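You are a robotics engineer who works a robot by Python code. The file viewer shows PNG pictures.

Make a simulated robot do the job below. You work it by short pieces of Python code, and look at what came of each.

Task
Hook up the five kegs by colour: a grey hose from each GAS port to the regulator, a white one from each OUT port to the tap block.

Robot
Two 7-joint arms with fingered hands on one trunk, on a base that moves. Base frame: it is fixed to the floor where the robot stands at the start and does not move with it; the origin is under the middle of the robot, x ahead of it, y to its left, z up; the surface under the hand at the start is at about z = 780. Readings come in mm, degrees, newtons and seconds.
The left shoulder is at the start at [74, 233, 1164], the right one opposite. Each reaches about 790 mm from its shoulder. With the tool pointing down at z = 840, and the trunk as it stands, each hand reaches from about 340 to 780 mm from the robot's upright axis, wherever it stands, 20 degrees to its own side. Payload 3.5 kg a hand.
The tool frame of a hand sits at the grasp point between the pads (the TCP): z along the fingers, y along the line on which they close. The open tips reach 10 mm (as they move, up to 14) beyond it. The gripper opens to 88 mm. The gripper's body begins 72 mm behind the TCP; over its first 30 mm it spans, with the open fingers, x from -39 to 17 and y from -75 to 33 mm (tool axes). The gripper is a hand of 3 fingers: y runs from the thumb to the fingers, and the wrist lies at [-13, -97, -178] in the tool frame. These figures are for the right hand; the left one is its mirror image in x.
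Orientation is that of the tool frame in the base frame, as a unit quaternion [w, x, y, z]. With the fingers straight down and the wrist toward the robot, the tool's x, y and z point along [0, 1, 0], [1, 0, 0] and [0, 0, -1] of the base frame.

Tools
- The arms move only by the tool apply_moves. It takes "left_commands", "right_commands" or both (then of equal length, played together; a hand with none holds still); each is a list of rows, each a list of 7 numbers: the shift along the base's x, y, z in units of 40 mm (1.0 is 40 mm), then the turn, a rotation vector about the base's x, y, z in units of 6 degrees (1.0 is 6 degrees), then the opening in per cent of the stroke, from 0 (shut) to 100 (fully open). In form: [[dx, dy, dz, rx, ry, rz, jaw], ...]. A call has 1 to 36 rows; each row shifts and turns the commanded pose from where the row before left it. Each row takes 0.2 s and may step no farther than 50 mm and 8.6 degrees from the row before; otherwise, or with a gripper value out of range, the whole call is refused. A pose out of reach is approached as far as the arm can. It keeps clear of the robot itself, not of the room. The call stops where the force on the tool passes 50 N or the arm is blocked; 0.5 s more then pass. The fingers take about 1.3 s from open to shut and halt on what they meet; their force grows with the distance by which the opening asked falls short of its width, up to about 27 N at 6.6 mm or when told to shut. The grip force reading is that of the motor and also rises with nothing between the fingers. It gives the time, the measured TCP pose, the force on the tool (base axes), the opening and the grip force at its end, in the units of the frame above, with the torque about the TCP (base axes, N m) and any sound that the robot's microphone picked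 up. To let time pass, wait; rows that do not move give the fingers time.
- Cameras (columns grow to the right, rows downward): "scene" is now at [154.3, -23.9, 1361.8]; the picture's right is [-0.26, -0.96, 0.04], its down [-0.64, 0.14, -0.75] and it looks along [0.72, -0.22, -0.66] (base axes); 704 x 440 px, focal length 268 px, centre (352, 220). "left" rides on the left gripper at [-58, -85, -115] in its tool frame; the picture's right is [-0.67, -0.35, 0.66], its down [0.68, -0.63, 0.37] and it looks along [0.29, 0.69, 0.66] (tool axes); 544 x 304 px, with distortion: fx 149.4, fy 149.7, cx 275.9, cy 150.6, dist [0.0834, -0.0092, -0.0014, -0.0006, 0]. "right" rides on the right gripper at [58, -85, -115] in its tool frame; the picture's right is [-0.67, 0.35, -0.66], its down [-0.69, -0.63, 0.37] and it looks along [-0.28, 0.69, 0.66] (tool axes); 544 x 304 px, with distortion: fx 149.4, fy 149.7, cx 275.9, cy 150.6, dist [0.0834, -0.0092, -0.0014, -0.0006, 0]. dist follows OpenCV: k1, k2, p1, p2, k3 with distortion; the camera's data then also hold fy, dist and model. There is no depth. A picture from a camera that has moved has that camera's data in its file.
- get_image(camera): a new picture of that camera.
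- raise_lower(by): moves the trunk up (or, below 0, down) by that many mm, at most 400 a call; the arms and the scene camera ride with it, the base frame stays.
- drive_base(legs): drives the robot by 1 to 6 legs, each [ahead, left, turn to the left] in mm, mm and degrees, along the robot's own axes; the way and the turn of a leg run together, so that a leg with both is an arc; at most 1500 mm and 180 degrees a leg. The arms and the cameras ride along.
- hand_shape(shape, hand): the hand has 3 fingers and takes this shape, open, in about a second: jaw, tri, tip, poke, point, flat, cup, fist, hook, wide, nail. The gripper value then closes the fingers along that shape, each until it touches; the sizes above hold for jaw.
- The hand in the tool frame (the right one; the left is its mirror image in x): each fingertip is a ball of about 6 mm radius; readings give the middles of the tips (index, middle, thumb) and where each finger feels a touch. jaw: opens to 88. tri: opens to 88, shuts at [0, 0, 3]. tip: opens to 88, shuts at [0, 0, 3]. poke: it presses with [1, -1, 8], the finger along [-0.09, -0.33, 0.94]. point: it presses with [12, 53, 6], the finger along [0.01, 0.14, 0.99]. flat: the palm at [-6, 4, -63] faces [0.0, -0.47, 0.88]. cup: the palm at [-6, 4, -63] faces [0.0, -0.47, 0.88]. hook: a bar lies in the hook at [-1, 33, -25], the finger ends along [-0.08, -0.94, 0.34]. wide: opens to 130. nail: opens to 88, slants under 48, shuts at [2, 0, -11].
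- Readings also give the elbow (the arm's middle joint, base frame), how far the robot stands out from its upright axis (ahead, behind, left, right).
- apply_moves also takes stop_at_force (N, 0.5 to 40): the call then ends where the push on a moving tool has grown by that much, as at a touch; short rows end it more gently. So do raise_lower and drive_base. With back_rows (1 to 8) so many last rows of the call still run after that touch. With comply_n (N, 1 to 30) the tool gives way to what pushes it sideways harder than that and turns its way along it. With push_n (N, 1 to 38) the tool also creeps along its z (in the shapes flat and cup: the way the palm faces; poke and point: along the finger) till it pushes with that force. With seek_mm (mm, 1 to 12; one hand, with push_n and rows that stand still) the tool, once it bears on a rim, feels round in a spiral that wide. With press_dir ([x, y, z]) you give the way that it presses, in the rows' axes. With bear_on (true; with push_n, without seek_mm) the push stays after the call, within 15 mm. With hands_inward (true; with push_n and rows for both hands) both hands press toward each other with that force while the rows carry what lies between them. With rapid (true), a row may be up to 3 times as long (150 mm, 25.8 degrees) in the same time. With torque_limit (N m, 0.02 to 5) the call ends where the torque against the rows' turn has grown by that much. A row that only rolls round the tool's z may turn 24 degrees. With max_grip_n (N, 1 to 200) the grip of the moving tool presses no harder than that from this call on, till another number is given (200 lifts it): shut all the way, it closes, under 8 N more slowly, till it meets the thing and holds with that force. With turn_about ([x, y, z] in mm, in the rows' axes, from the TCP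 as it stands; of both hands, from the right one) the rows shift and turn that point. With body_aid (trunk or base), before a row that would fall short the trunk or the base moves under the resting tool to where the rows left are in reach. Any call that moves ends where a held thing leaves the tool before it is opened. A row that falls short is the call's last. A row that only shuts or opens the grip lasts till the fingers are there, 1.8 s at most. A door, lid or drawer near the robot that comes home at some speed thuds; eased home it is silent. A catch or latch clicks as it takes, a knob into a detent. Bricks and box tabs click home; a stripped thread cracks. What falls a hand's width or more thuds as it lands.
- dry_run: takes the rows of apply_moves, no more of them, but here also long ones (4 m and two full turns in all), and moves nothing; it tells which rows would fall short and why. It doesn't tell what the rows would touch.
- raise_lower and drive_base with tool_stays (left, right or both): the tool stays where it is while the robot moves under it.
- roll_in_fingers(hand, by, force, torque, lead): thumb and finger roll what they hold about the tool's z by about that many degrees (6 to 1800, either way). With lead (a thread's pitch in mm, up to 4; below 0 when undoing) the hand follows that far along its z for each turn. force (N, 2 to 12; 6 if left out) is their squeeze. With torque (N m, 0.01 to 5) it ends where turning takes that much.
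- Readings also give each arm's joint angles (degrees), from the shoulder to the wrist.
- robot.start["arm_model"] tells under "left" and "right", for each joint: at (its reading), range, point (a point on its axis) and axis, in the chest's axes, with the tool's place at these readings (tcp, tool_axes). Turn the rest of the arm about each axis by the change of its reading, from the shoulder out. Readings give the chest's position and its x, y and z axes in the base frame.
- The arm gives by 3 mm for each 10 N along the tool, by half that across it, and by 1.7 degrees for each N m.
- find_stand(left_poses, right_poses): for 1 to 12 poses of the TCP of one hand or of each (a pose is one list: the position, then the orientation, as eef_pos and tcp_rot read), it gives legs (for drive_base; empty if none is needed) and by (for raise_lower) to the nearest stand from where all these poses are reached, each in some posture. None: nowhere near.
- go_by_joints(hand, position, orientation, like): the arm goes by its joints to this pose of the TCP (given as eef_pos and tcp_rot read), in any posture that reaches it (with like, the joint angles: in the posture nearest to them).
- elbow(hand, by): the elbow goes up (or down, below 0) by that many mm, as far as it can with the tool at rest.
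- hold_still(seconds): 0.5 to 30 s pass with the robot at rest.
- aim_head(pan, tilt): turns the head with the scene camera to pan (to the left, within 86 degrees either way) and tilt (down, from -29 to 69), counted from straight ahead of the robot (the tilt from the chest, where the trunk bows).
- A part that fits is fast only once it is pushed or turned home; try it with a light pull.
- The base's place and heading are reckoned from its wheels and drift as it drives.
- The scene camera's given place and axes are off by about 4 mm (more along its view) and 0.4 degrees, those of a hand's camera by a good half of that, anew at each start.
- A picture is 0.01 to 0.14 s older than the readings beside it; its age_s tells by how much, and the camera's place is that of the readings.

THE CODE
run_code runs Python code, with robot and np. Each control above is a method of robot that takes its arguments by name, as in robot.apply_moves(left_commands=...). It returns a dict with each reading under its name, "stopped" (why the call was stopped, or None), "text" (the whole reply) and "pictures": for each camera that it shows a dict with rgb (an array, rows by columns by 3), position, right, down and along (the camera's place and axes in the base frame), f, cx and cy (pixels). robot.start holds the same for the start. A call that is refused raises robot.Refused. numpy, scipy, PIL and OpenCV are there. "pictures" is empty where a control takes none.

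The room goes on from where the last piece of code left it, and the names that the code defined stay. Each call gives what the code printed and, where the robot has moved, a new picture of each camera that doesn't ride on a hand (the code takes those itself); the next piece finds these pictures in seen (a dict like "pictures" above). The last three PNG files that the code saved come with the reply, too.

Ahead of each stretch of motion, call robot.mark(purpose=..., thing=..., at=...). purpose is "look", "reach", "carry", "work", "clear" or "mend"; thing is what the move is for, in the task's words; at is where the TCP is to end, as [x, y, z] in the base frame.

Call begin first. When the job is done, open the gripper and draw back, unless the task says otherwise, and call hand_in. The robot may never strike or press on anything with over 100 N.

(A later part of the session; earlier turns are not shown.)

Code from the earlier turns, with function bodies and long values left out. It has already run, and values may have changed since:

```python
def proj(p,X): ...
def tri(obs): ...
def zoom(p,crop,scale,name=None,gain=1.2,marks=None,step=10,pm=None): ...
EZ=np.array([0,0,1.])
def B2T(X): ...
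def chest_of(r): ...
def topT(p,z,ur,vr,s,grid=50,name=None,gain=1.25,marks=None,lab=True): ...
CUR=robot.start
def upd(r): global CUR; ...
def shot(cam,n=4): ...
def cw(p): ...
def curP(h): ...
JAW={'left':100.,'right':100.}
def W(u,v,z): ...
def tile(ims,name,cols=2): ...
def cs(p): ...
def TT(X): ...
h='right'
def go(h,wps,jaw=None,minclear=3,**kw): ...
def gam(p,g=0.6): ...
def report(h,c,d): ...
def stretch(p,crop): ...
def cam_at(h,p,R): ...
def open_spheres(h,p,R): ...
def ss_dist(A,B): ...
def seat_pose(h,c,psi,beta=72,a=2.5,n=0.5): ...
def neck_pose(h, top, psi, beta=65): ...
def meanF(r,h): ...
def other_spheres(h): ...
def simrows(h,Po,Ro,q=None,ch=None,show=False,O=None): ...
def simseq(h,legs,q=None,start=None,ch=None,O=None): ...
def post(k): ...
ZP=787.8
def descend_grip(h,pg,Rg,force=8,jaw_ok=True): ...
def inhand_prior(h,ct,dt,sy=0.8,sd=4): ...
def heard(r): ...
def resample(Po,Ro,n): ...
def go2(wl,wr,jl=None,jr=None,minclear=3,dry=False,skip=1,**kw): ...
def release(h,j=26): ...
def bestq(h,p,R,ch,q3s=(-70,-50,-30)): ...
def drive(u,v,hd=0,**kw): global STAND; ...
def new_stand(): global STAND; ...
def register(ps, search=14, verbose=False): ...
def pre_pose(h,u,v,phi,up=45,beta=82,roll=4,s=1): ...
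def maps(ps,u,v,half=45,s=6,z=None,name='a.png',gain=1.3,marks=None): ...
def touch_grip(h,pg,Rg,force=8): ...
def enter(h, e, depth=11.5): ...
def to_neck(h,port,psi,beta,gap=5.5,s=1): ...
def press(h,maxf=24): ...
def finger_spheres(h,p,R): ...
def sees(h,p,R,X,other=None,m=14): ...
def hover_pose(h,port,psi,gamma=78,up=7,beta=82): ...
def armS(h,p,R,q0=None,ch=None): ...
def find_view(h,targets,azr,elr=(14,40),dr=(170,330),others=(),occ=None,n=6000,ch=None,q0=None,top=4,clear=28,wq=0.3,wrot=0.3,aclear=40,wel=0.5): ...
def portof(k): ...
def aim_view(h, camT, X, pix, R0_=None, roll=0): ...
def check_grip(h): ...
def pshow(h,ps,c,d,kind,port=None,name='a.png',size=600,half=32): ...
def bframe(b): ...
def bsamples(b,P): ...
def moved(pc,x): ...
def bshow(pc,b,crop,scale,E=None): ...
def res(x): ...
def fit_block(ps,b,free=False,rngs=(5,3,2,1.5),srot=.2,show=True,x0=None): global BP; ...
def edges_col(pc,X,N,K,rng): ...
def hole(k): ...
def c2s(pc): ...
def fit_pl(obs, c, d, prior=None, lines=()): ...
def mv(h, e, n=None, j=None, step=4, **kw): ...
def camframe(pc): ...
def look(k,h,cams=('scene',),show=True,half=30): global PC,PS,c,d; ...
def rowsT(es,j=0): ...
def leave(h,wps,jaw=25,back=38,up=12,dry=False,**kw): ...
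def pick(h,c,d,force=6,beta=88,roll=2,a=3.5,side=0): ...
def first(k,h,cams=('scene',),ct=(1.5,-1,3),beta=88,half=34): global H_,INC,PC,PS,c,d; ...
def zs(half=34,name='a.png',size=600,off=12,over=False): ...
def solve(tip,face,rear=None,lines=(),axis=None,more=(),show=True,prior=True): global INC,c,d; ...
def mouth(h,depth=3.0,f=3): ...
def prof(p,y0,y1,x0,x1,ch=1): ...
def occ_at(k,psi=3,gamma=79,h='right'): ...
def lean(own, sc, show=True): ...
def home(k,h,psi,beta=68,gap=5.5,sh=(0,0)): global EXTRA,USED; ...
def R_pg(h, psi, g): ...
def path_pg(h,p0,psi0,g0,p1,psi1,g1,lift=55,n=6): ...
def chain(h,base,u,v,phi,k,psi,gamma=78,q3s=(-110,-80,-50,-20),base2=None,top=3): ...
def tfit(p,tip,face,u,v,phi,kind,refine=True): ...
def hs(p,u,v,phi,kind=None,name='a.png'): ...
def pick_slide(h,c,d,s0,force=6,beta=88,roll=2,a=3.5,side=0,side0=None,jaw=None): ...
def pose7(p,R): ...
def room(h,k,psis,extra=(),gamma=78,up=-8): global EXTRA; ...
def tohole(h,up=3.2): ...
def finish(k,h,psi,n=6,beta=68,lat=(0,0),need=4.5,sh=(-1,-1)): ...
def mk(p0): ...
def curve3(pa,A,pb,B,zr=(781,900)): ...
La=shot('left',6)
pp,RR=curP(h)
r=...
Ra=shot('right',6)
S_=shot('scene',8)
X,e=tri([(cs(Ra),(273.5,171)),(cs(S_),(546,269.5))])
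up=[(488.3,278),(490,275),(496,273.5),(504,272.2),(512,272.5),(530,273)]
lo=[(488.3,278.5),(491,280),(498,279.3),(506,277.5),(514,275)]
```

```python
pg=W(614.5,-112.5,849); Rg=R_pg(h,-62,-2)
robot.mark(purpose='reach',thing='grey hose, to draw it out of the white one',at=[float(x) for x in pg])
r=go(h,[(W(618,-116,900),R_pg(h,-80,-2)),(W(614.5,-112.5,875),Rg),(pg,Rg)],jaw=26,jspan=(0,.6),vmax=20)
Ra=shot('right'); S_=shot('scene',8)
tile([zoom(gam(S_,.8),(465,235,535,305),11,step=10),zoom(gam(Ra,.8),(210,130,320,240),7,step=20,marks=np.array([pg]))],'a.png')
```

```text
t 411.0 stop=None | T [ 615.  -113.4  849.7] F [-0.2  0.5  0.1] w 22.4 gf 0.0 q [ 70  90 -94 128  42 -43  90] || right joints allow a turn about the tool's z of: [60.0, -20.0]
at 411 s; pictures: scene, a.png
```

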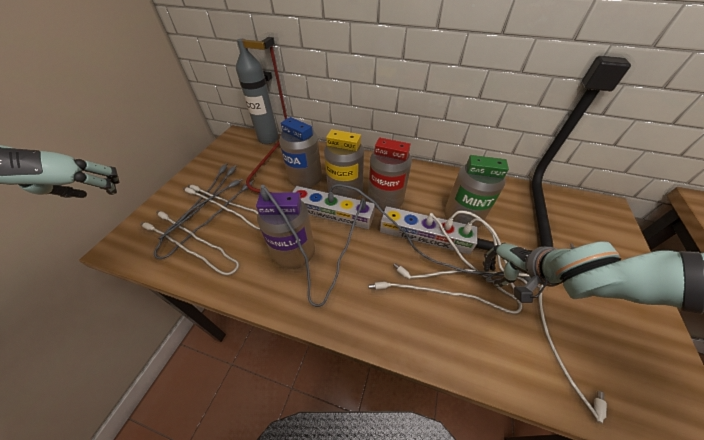

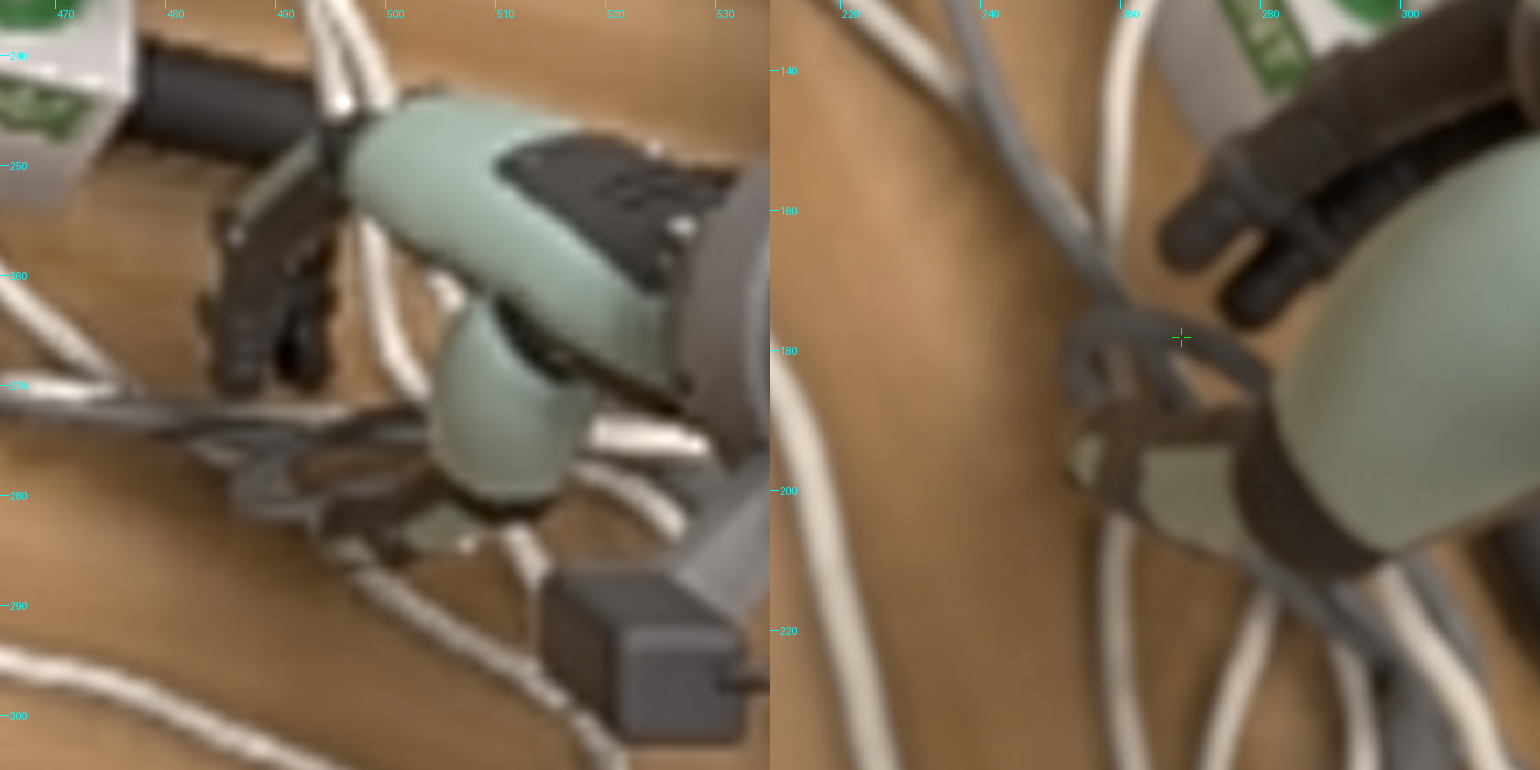

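```python
r=upd(robot.apply_moves(right_commands=rowsT([(0,0,-2)],j=14)+rowsT([(0,0,0)],j=0),max_grip_n=12)); JAW[h]=0; print(CUR['right_fingertips'],r.get('right_touch'))
pp,RR=curP(h); wps=[(W(565,-45,850),RR),(W(525,30,850),R_pg(h,-68,-2))]
simseq(h,[('pull',wps),('more',[(W(470,140,850),R_pg(h,-72,-2))])])
robot.mark(purpose='work',thing='draw the grey hose out of the white one',at=[float(x) for x in wps[-1][0]])
r=go(h,wps,vmax=6,stop_at_force=7); print(CUR['right_fingertips'])
S_=shot('scene',8); topT(cw(gam(S_,.8)),786,(370,900),(-440,240),2,grid=20,name='c.png')
```

```text
[[6.1, 4.1, 3.7], [-9.3, -0.4, 4.3], [0.1, -8.1, 3.5]] None
pull 6 {'qend': array([ 71.,  60., -90., 137.,  52., -92., 130.]), 'err': 0.0, 'marg': 7, 'clear': (75, 'tap', 0)}
more 5 {'qend': array([  76.,   32.,  -88.,  126.,   70., -117.,  152.]), 'err': 0.0, 'marg': 8, 'clear': (81, 'table', 2)}
t 420.1 stop=None | T [525.9  32.1 849.8] F [ 1.  -0.3 -0.6] w 0.0 gf 11.7 q [ 74  60 -91 137  53 -93 131] || right joints allow a turn about the tool's z of: [30.0, -80.0]
[[5.8, 1.3, 2.9], [-8.0, -3.6, 2.3], [-0.2, -7.0, 2.6]]
at 420 s; pictures: scene, c.png
```

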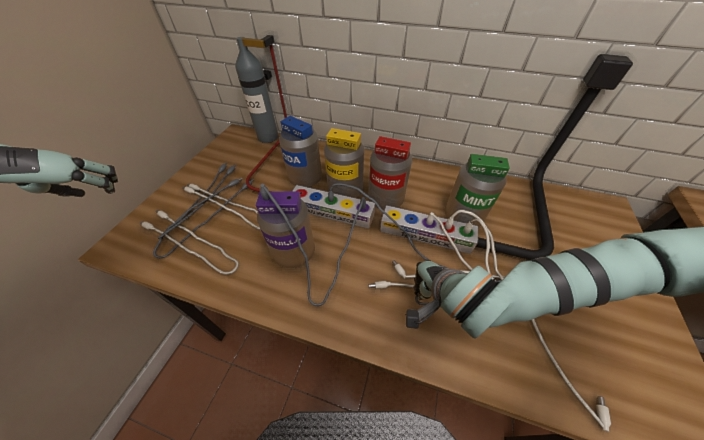

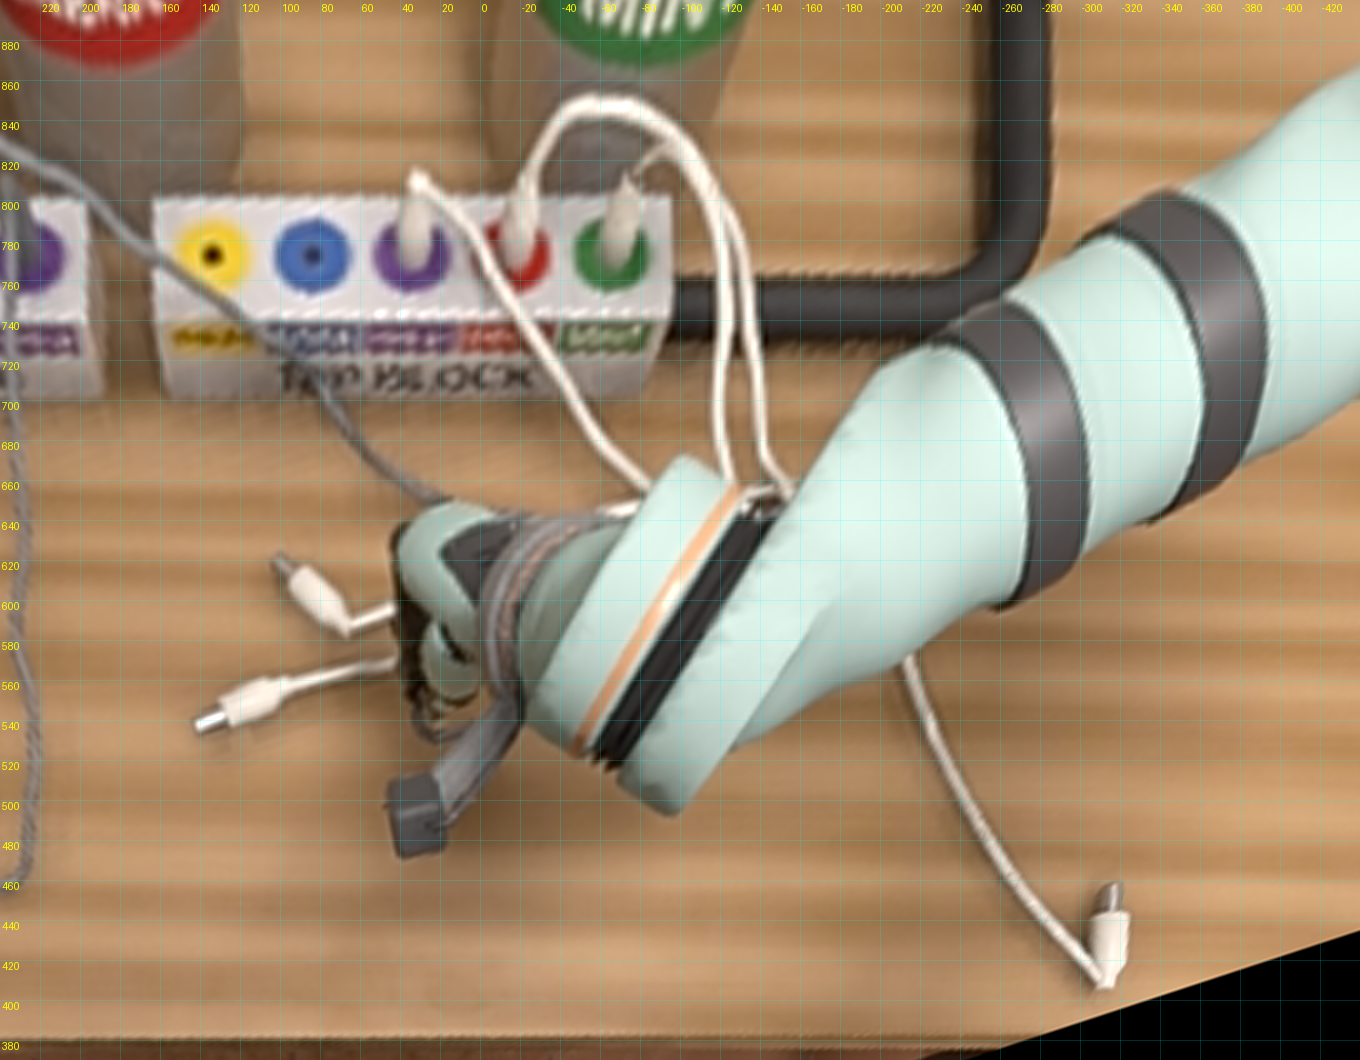

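```python
Ra=shot('right',6); La=shot('left',6); print(proj(cs(La),W(640,-170,800)),proj(cs(Ra),W(640,-170,800)))
zoom(gam(Ra,.75),(200,110,440,304),5.5,step=20,name='a.png')
zoom(gam(La,.8),(0,0,544,304),2.6,step=50,name='b.png')
```

```text
[[297.85 -25.92]] [[351.65 258.09]]
at 420 s; pictures: a.png, b.png
```

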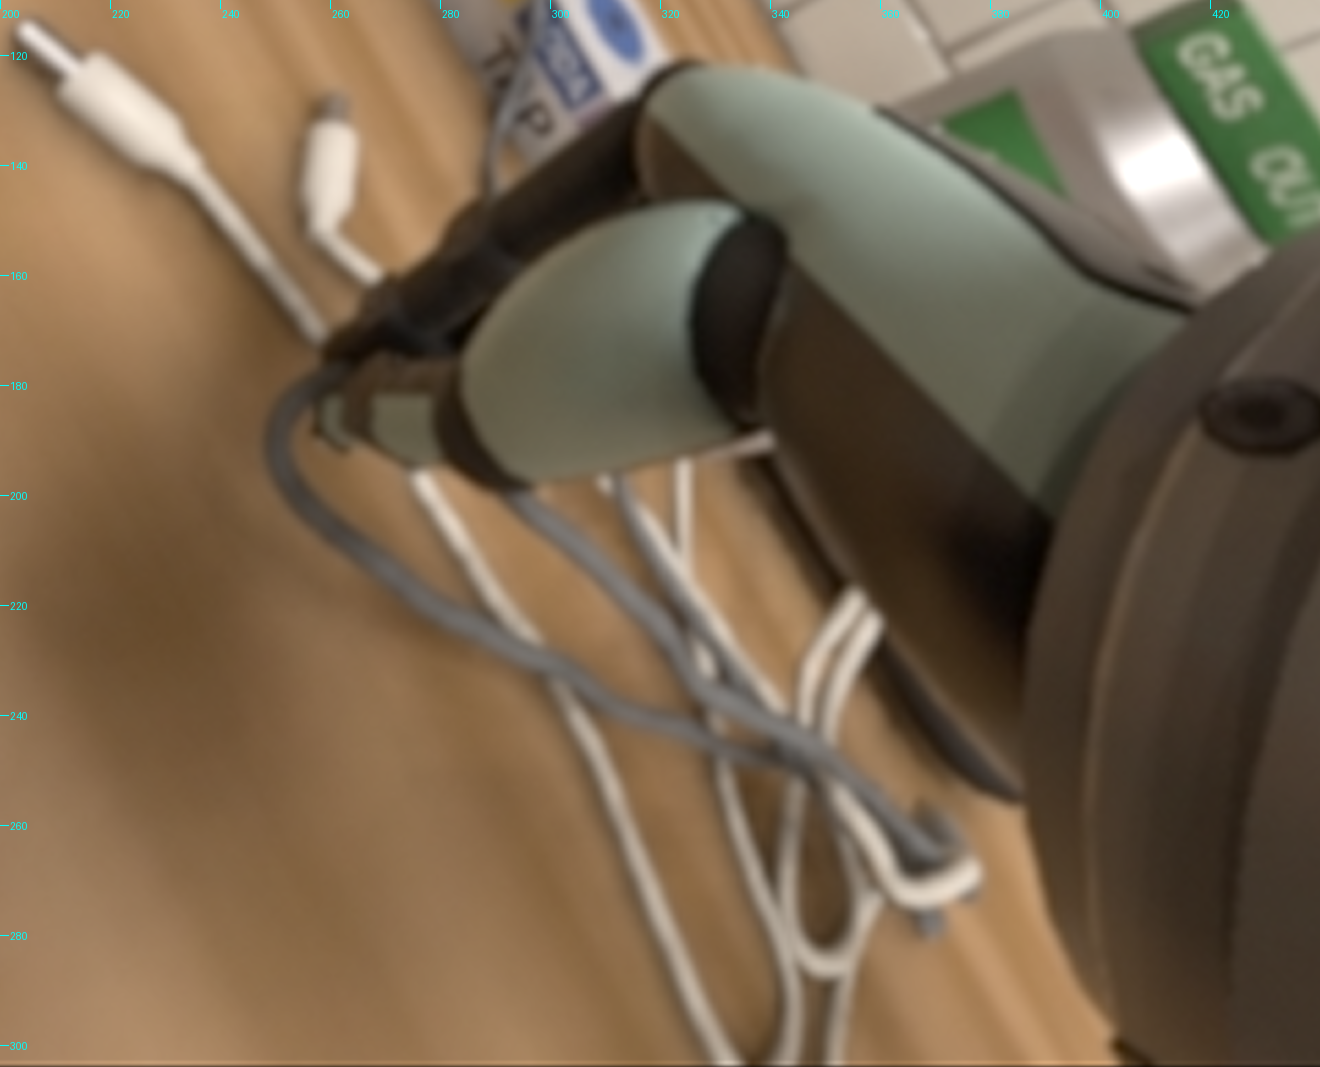

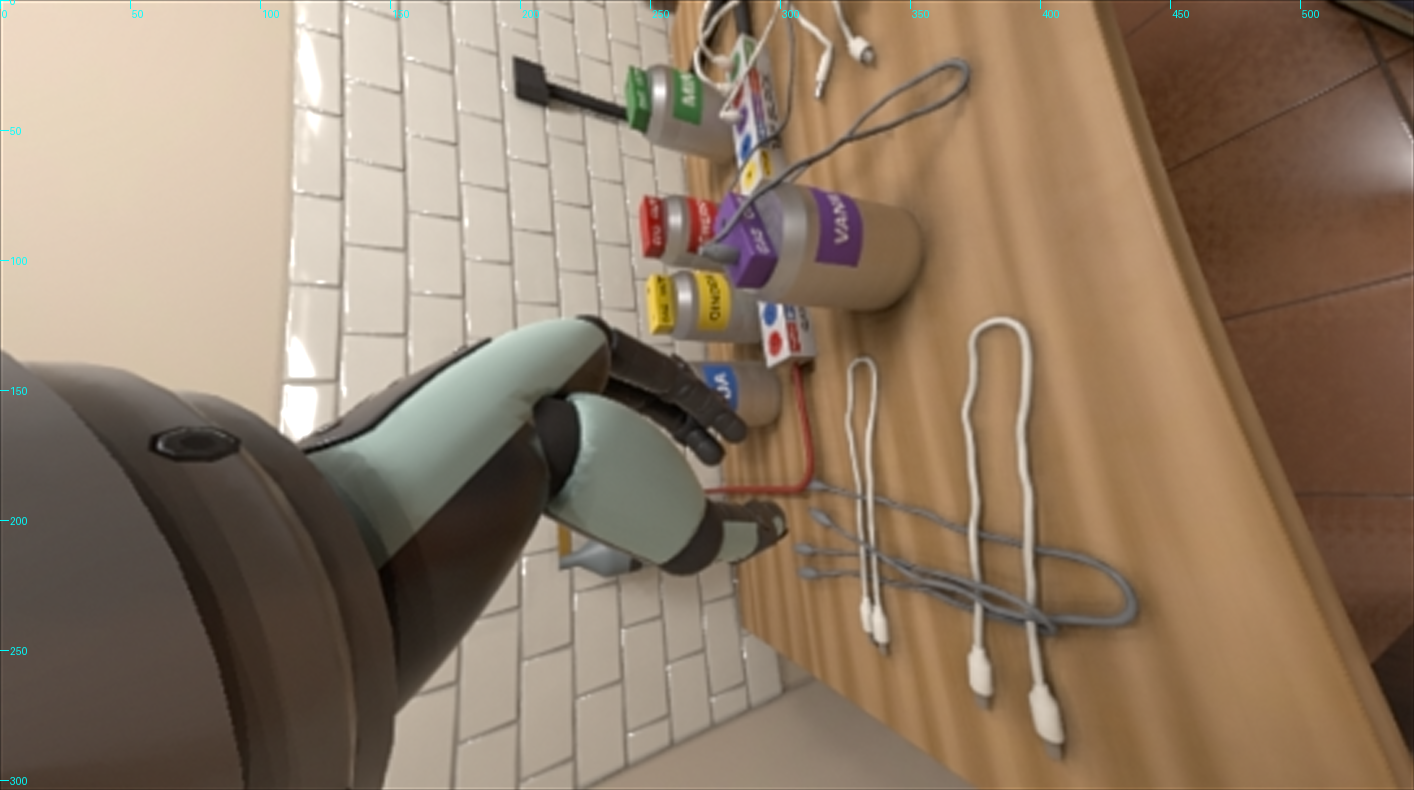

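```python
robot.mark(purpose='work',thing='draw the grey hose out of the white one',at=[float(x) for x in W(525,112,850)])
r=go(h,[(W(525,112,850),R_pg(h,-74,-2))],vmax=6,stop_at_force=4.5); print(CUR['right_fingertips'])
Ra=shot('right',6); S_=shot('scene',8)
zoom(gam(Ra,.75),(250,150,420,304),6,step=20,name='a.png')
topT(cw(gam(S_,.8)),786,(370,880),(-400,200),1.9,grid=20,name='c.png')
```

```text
t 424.7 stop=None | T [525.8 112.8 850.4] F [ 0.3 -1.4 -0.3] w 0.0 gf 11.8 q [  78   42  -89  126   65 -106  144] || right joints allow a turn about the tool's z of: [20.0, -80.0]
[[5.8, 1.3, 2.9], [-8.0, -3.6, 2.3], [-0.2, -7.0, 2.6]]
at 425 s; pictures: scene, a.png, c.png
```

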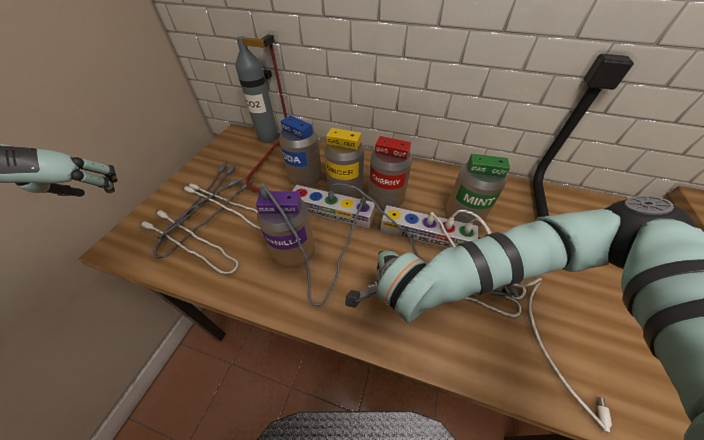

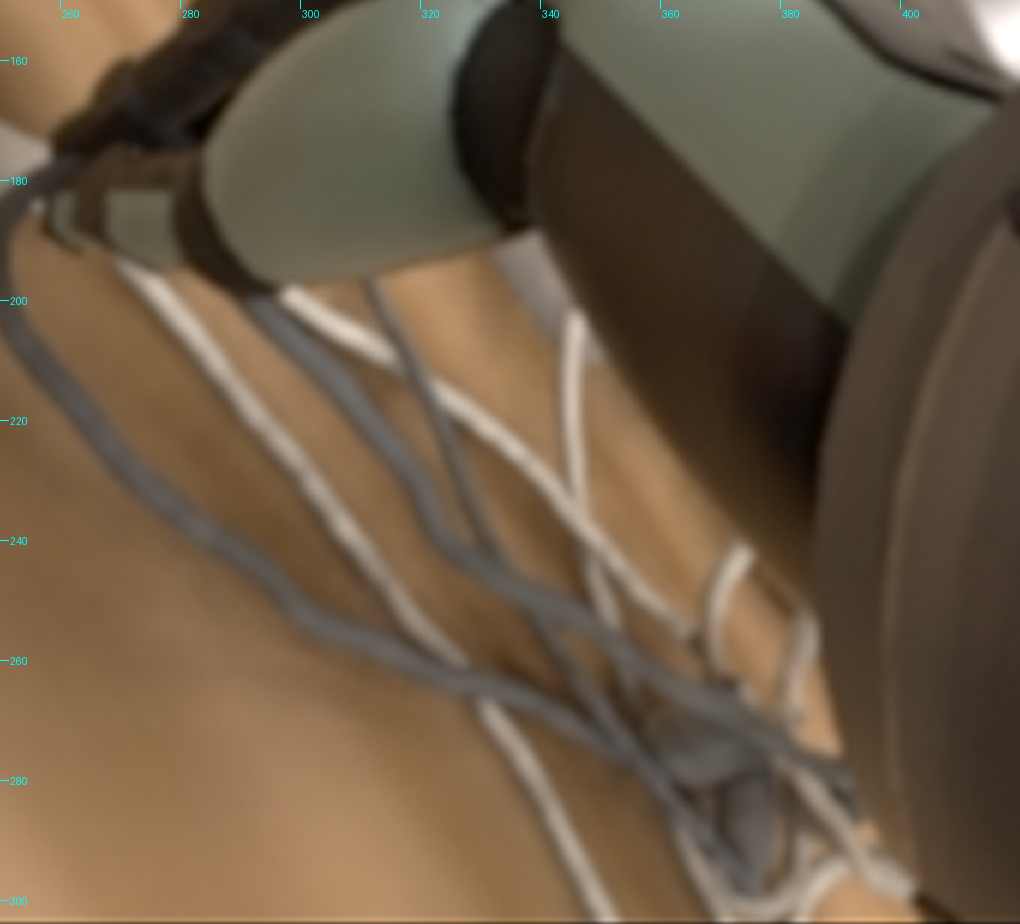

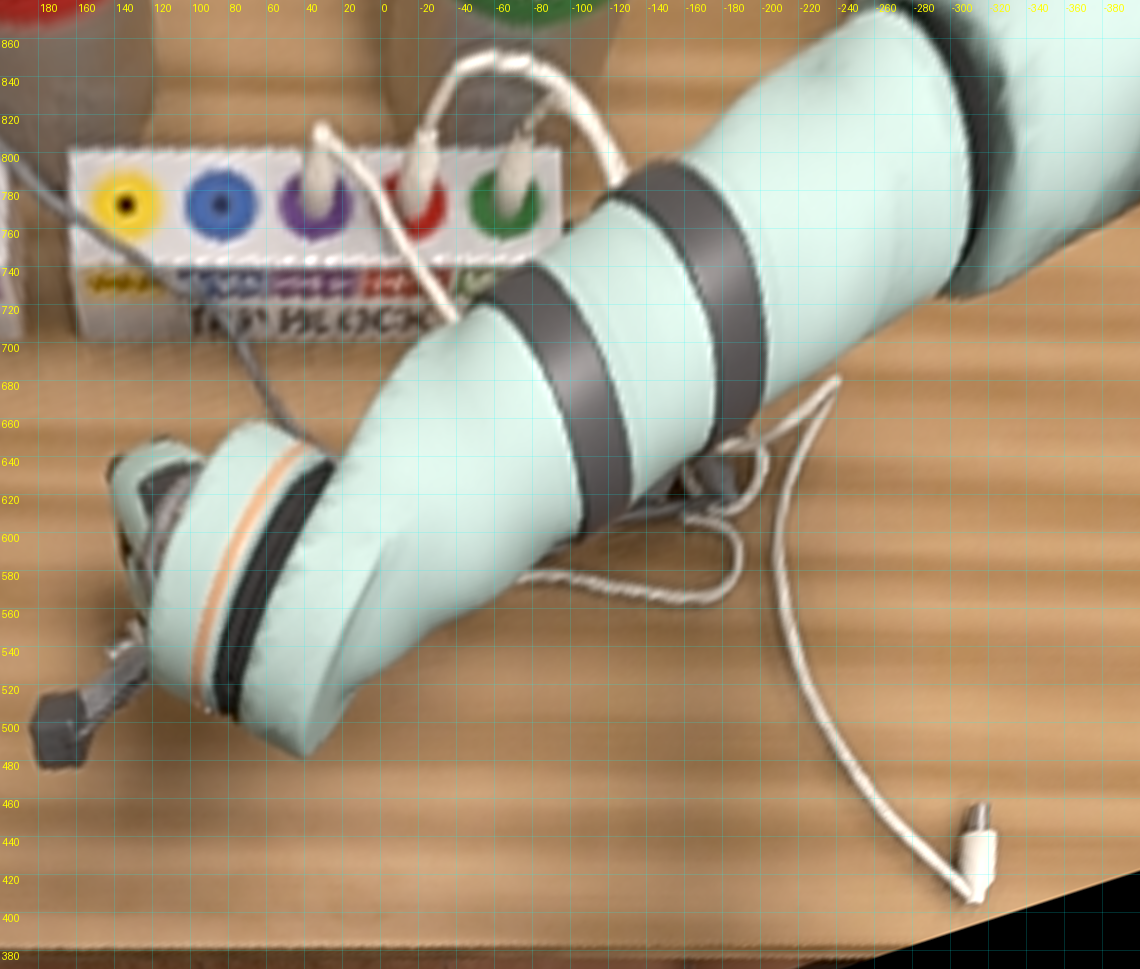

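```python
wps=[(W(480,150,870),R_pg(h,-68,-2)),(W(440,175,900),R_pg(h,-62,-2))]
simseq(h,[('pull',wps)])
robot.mark(purpose='work',thing='draw the grey hose out of the pile',at=[float(x) for x in wps[-1][0]])
r=go(h,wps,vmax=6,stop_at_force=4.5); print(CUR['right_fingertips'])
Ra=shot('right',6); S_=shot('scene',8)
zoom(gam(Ra,.75),(230,150,420,304),5,step=20,name='a.png')
topT(cw(gam(S_,.8)),786,(370,880),(-400,200),1.9,grid=20,name='c.png')
```

```text
pull 5 {'qend': array([  87.,   29.,  -86.,  129.,   78., -115.,  149.]), 'err': 0.0, 'marg': 15, 'clear': (85, 'table', 2)}
t 430.1 stop=None | T [439.7 173.5 898.4] F [ 0.2 -0.  -0.7] w 0.0 gf 11.9 q [  88   29  -86  130   78 -116  150] || right joints allow a turn about the tool's z of: [10.0, -340.0]
[[5.8, 1.3, 2.9], [-8.0, -3.6, 2.3], [-0.2, -7.0, 2.6]]
at 430 s; pictures: scene, a.png, c.png
```

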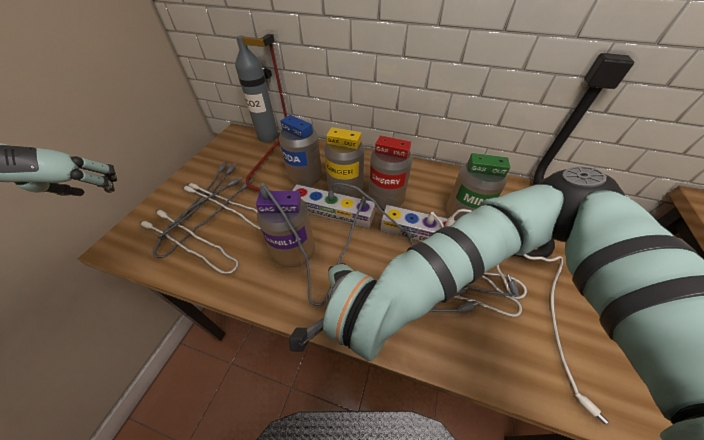

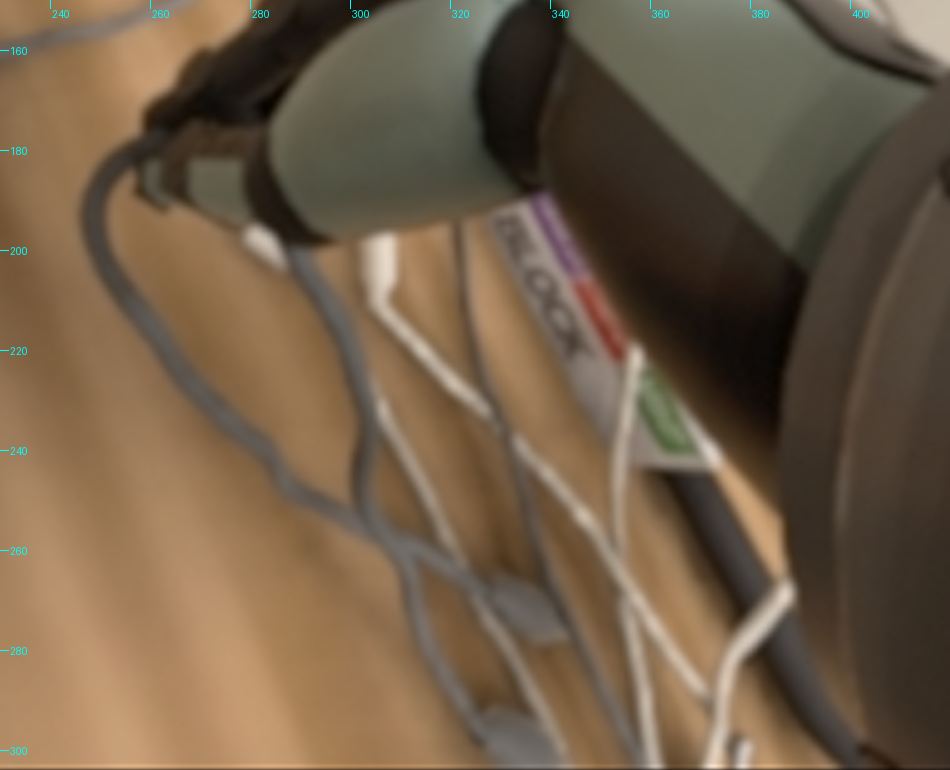

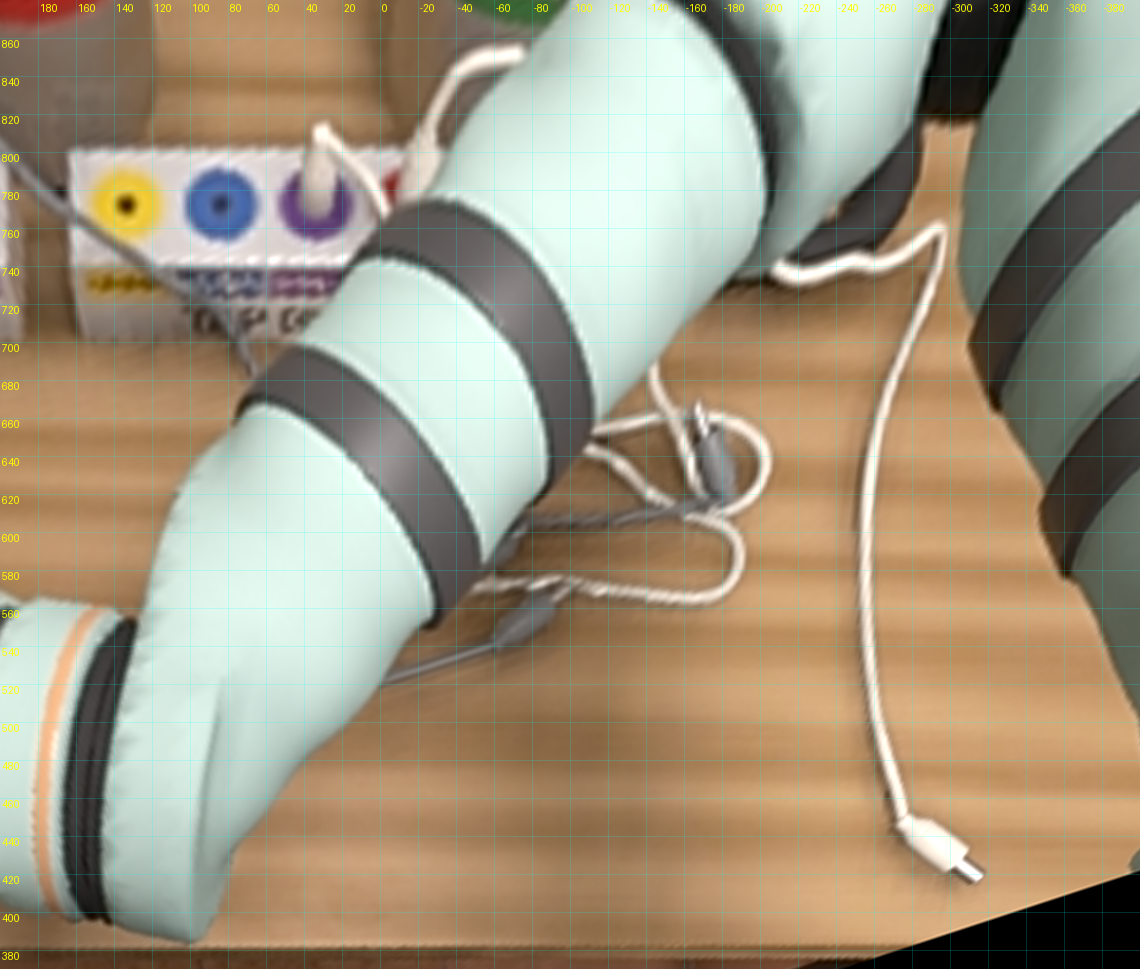

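```python
Rq_=R_pg(h,-62,-2)
robot.mark(purpose='carry',thing='lay the freed grey hose on the table',at=[float(x) for x in W(435,185,815)])
r=go(h,[(W(415,215,935),Rq_)],vmax=14)
r=go(h,[(W(425,195,860),Rq_),(W(435,180,812),Rq_)],vmax=20)
Ra=shot('right',6); S_=shot('scene',8)
zoom(gam(Ra,.75),(200,120,420,304),4.5,step=20,name='a.png')
```

```text
t 432.0 stop=None | T [413.9 215.1 935.1] F [ 0.4 -0.3 -0.6] w 0.0 gf 12.4 q [  96   21  -83  124   89 -118  154] || right joints allow a turn about the tool's z of: [10.0, -190.0]
t 434.3 stop=None | T [436.4 179.6 812.6] F [-0.5  0.1 -0.2] w 0.0 gf 12.7 q [  79   24  -96  121   61 -108  147] || right joints allow a turn about the tool's z of: [20.0, -180.0]
at 434 s; pictures: scene, a.png
```

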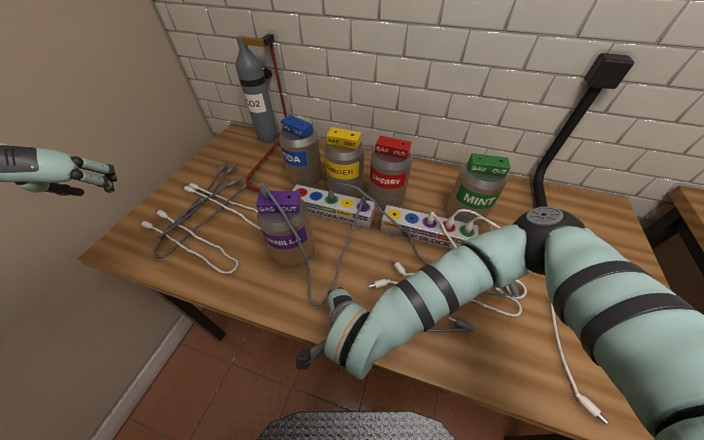

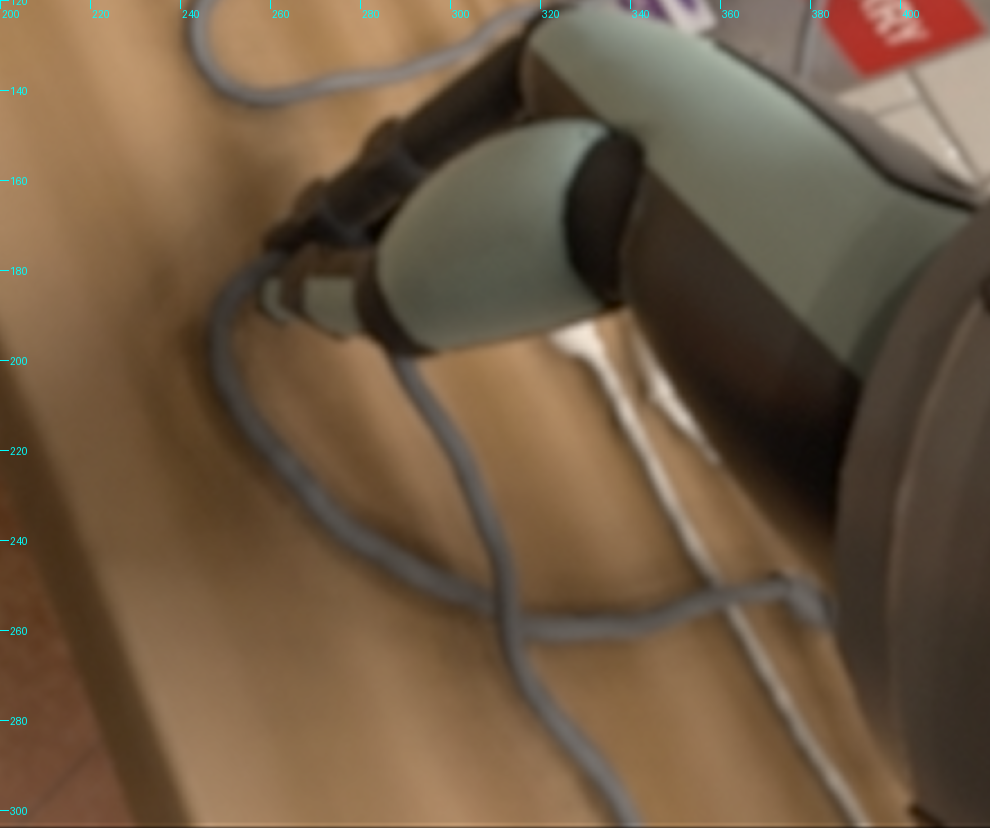

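```python
topT(cw(gam(S_,.8)),ZP,(460,570),(-140,0),5,grid=10,name='a.png')
```

```text
at 434 s; pictures: a.png
```

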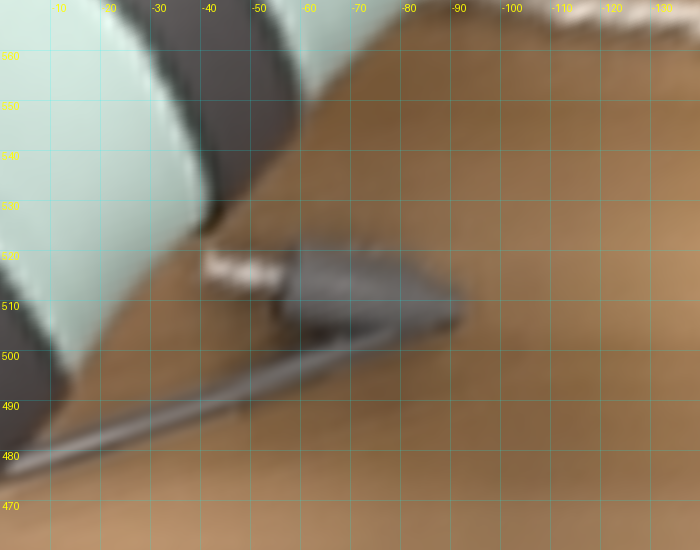

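```python
pre,Rp=pre_pose(h,515,-52,80,up=45,beta=88,roll=2); print(bestq(h,pre,Rp,chest_of(CUR),q3s=(-95,-70,-45)))
robot.mark(purpose='clear',thing='grey hose',at=[float(x) for x in W(450,140,880)])
r=upd(robot.apply_moves(right_commands=rowsT([(0,0,0)],j=25)+rowsT([(0,0,3)],j=45)+rowsT([(3,-3,18),(6,-15,25),(8,-25,18)],j=45))); JAW[h]=45
wps=[(W(490,30,880),R_pg(h,-85,-2)),(pre,Rp)]
simseq(h,[('x',wps)]); ok=go(h,wps,dry=True); print(CUR['right_elbow'])
```

```text
['[68, 63, -95, 143, 161, 122, -90] m0 c66', '[68, 63, -95, 143, 65, -122, 173] m-1 c66', '[45, 61, -70, 143, 148, 132, -114] m1 c66', '[45, 61, -70, 143, 65, -132, 162] m1 c66', '[22, 48, -45, 142, 131, 140, -145] m1 c66', '[22, 48, -45, 142, 58, -140, 143] m1 c66']
x 8 {'qend': array([  62.,   63.,  -87.,  142.,   66., -125.,  170.]), 'err': 0.029, 'marg': 2, 'clear': (63, 'table', 2)}
8 rows {'qend': array([  62.,   63.,  -87.,  142.,   66., -125.,  170.]), 'err': 0.029, 'marg': 2, 'clear': (63, 'table', 2)} every row is in reach
[470.3, -325.2, 1111.1]
at 437 s; pictures: scene
```

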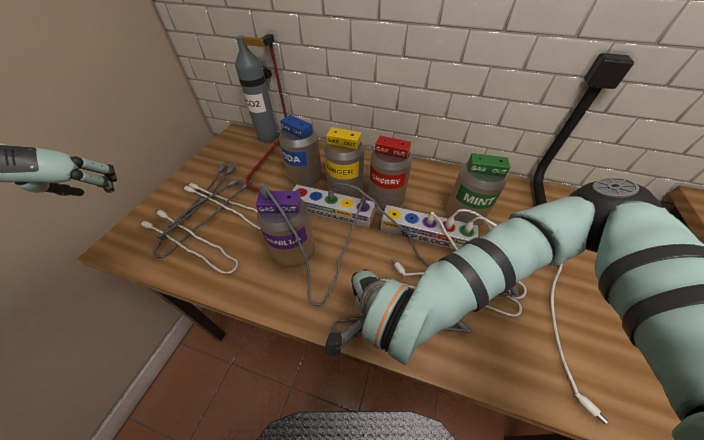

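```python
robot.mark(purpose='reach',thing='grey hose plug for the ginger (yellow) regulator port',at=[float(x) for x in pre])
r=go(h,wps,jaw=24)
Ra=shot('right'); hs(Ra,512,-69,80); print(CUR['chest position'])
```

```text
t 438.9 stop=None | T [500.    3.2 862.5] F [ 0.3 -0.3 -0.1] w 24.7 gf 0.1 q [  78   55  -96  144   74 -123  173] || right hand out of reach, approached as far as the arm can: row 6 (row 6: joint 4, 7 at its end (1 is at the shoulder); short by 25.0 mm and 4.0 degrees) ; right joints allow a turn about the tool's z of: [0.0, 0.0]
[130.8, -4.3, 1151.5]
at 439 s; pictures: scene, a.png
```

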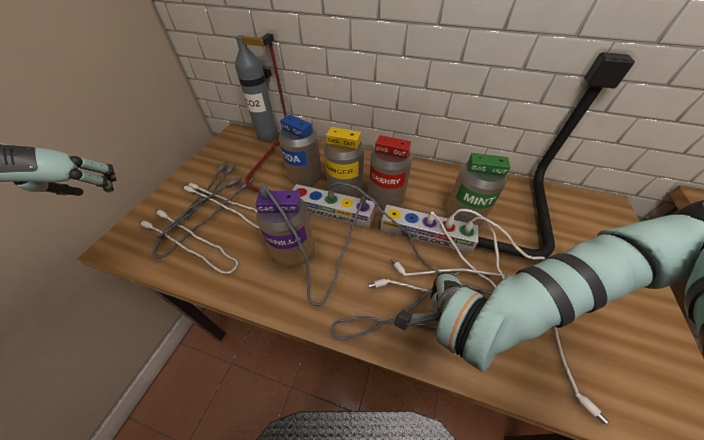

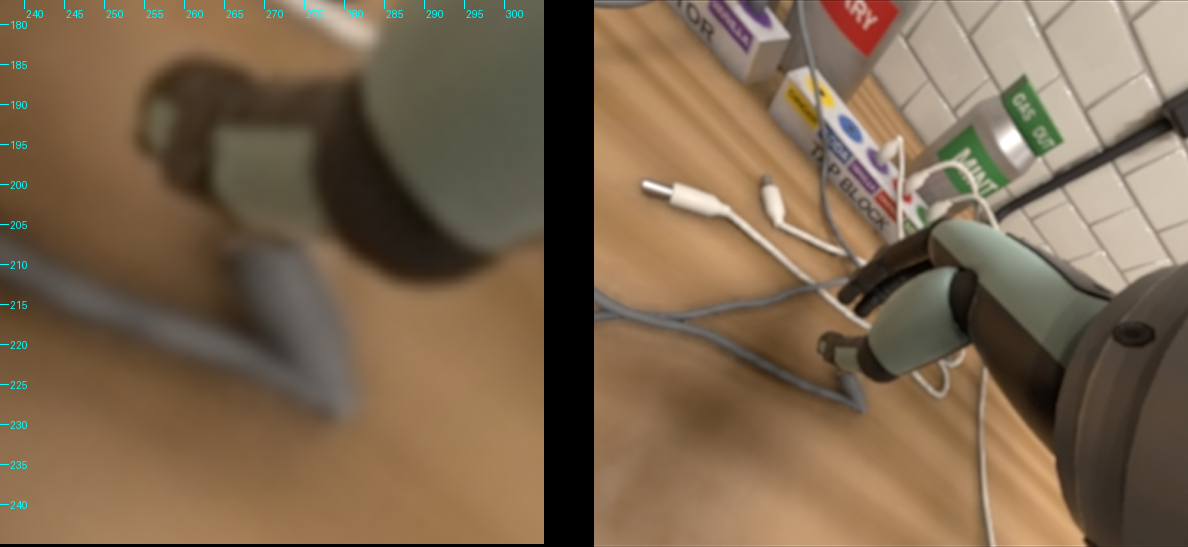

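```python
import inspect
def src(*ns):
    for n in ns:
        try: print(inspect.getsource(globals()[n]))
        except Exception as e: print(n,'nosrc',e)
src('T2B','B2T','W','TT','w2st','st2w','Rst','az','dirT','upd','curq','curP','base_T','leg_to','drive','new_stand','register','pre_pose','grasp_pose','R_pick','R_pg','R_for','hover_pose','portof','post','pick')
```

```text
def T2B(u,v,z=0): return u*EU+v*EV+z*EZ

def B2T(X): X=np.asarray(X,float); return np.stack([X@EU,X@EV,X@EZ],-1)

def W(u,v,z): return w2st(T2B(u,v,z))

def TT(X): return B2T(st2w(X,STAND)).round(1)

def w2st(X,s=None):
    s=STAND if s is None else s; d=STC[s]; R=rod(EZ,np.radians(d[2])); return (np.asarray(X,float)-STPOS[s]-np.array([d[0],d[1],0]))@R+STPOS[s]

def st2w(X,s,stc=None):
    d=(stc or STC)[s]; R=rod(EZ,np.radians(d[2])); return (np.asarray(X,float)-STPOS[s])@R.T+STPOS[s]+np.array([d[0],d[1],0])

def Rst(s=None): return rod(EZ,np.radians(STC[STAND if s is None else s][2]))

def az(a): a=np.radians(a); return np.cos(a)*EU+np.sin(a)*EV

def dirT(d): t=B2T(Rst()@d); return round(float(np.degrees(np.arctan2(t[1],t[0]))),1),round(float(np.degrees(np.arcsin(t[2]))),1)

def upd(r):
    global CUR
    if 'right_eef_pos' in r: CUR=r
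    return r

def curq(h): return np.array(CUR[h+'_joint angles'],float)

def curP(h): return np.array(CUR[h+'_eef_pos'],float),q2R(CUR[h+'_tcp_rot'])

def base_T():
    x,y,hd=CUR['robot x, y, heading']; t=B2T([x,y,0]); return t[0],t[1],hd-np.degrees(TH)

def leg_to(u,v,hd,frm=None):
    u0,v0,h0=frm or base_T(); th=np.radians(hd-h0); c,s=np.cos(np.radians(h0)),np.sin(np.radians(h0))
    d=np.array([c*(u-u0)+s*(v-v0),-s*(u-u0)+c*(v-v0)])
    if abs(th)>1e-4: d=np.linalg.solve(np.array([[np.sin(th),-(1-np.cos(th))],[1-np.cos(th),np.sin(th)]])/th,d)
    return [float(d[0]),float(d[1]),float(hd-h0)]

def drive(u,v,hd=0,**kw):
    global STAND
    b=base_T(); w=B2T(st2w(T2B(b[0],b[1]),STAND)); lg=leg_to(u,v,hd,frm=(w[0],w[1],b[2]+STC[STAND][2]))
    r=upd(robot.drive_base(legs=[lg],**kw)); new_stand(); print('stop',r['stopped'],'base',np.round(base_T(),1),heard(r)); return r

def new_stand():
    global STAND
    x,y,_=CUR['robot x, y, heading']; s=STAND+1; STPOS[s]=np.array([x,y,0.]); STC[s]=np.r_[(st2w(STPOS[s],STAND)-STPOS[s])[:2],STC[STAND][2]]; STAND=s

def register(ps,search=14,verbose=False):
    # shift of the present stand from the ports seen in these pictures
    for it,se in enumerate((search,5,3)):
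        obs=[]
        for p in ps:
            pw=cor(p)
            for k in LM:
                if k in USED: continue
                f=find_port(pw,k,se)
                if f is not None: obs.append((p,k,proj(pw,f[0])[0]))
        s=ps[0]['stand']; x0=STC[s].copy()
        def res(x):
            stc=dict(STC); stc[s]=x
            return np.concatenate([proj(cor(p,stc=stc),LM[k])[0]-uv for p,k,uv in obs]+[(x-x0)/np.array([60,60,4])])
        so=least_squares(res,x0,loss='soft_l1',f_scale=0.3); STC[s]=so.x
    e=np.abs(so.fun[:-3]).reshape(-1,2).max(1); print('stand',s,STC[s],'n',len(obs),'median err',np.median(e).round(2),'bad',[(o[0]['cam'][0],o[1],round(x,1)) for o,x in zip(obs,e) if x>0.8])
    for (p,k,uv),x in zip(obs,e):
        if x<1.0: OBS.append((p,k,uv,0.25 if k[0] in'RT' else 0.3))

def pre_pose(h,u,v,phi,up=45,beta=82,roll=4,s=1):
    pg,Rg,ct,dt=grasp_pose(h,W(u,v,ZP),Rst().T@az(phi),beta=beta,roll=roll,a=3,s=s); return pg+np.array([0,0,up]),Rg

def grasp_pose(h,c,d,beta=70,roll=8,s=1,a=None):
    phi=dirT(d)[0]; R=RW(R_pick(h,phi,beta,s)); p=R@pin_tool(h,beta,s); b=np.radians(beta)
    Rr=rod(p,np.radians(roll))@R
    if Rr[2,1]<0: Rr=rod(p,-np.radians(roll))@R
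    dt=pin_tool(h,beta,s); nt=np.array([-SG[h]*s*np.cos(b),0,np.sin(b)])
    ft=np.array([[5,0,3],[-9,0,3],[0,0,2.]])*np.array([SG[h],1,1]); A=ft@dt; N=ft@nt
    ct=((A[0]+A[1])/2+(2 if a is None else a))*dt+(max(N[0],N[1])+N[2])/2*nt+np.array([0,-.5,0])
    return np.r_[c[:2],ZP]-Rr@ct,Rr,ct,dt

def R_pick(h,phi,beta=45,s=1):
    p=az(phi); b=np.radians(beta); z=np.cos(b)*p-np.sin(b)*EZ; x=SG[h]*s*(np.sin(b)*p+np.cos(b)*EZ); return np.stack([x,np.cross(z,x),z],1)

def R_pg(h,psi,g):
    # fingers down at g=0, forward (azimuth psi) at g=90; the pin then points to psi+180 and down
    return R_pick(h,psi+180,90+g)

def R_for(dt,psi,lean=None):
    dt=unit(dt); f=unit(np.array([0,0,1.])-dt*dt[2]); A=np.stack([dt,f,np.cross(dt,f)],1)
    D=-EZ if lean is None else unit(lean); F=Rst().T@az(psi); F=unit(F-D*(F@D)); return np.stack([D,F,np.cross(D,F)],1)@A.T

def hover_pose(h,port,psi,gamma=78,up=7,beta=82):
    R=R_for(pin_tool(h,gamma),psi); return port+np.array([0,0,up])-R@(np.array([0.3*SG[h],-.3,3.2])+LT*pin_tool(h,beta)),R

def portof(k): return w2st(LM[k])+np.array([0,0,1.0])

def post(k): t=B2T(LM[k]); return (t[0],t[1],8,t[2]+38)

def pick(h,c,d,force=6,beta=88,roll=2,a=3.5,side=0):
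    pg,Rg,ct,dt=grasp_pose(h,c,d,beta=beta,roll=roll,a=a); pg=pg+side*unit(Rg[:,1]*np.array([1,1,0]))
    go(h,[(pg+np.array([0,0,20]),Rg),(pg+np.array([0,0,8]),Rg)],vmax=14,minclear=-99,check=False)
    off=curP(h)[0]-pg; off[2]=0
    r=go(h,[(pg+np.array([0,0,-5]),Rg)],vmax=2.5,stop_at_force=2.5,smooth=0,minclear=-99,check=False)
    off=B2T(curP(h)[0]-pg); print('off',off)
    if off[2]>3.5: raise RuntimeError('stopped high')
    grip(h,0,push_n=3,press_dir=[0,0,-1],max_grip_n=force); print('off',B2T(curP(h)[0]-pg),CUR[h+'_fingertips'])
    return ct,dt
at 439 s; pictures: none, as the robot has not moved
```

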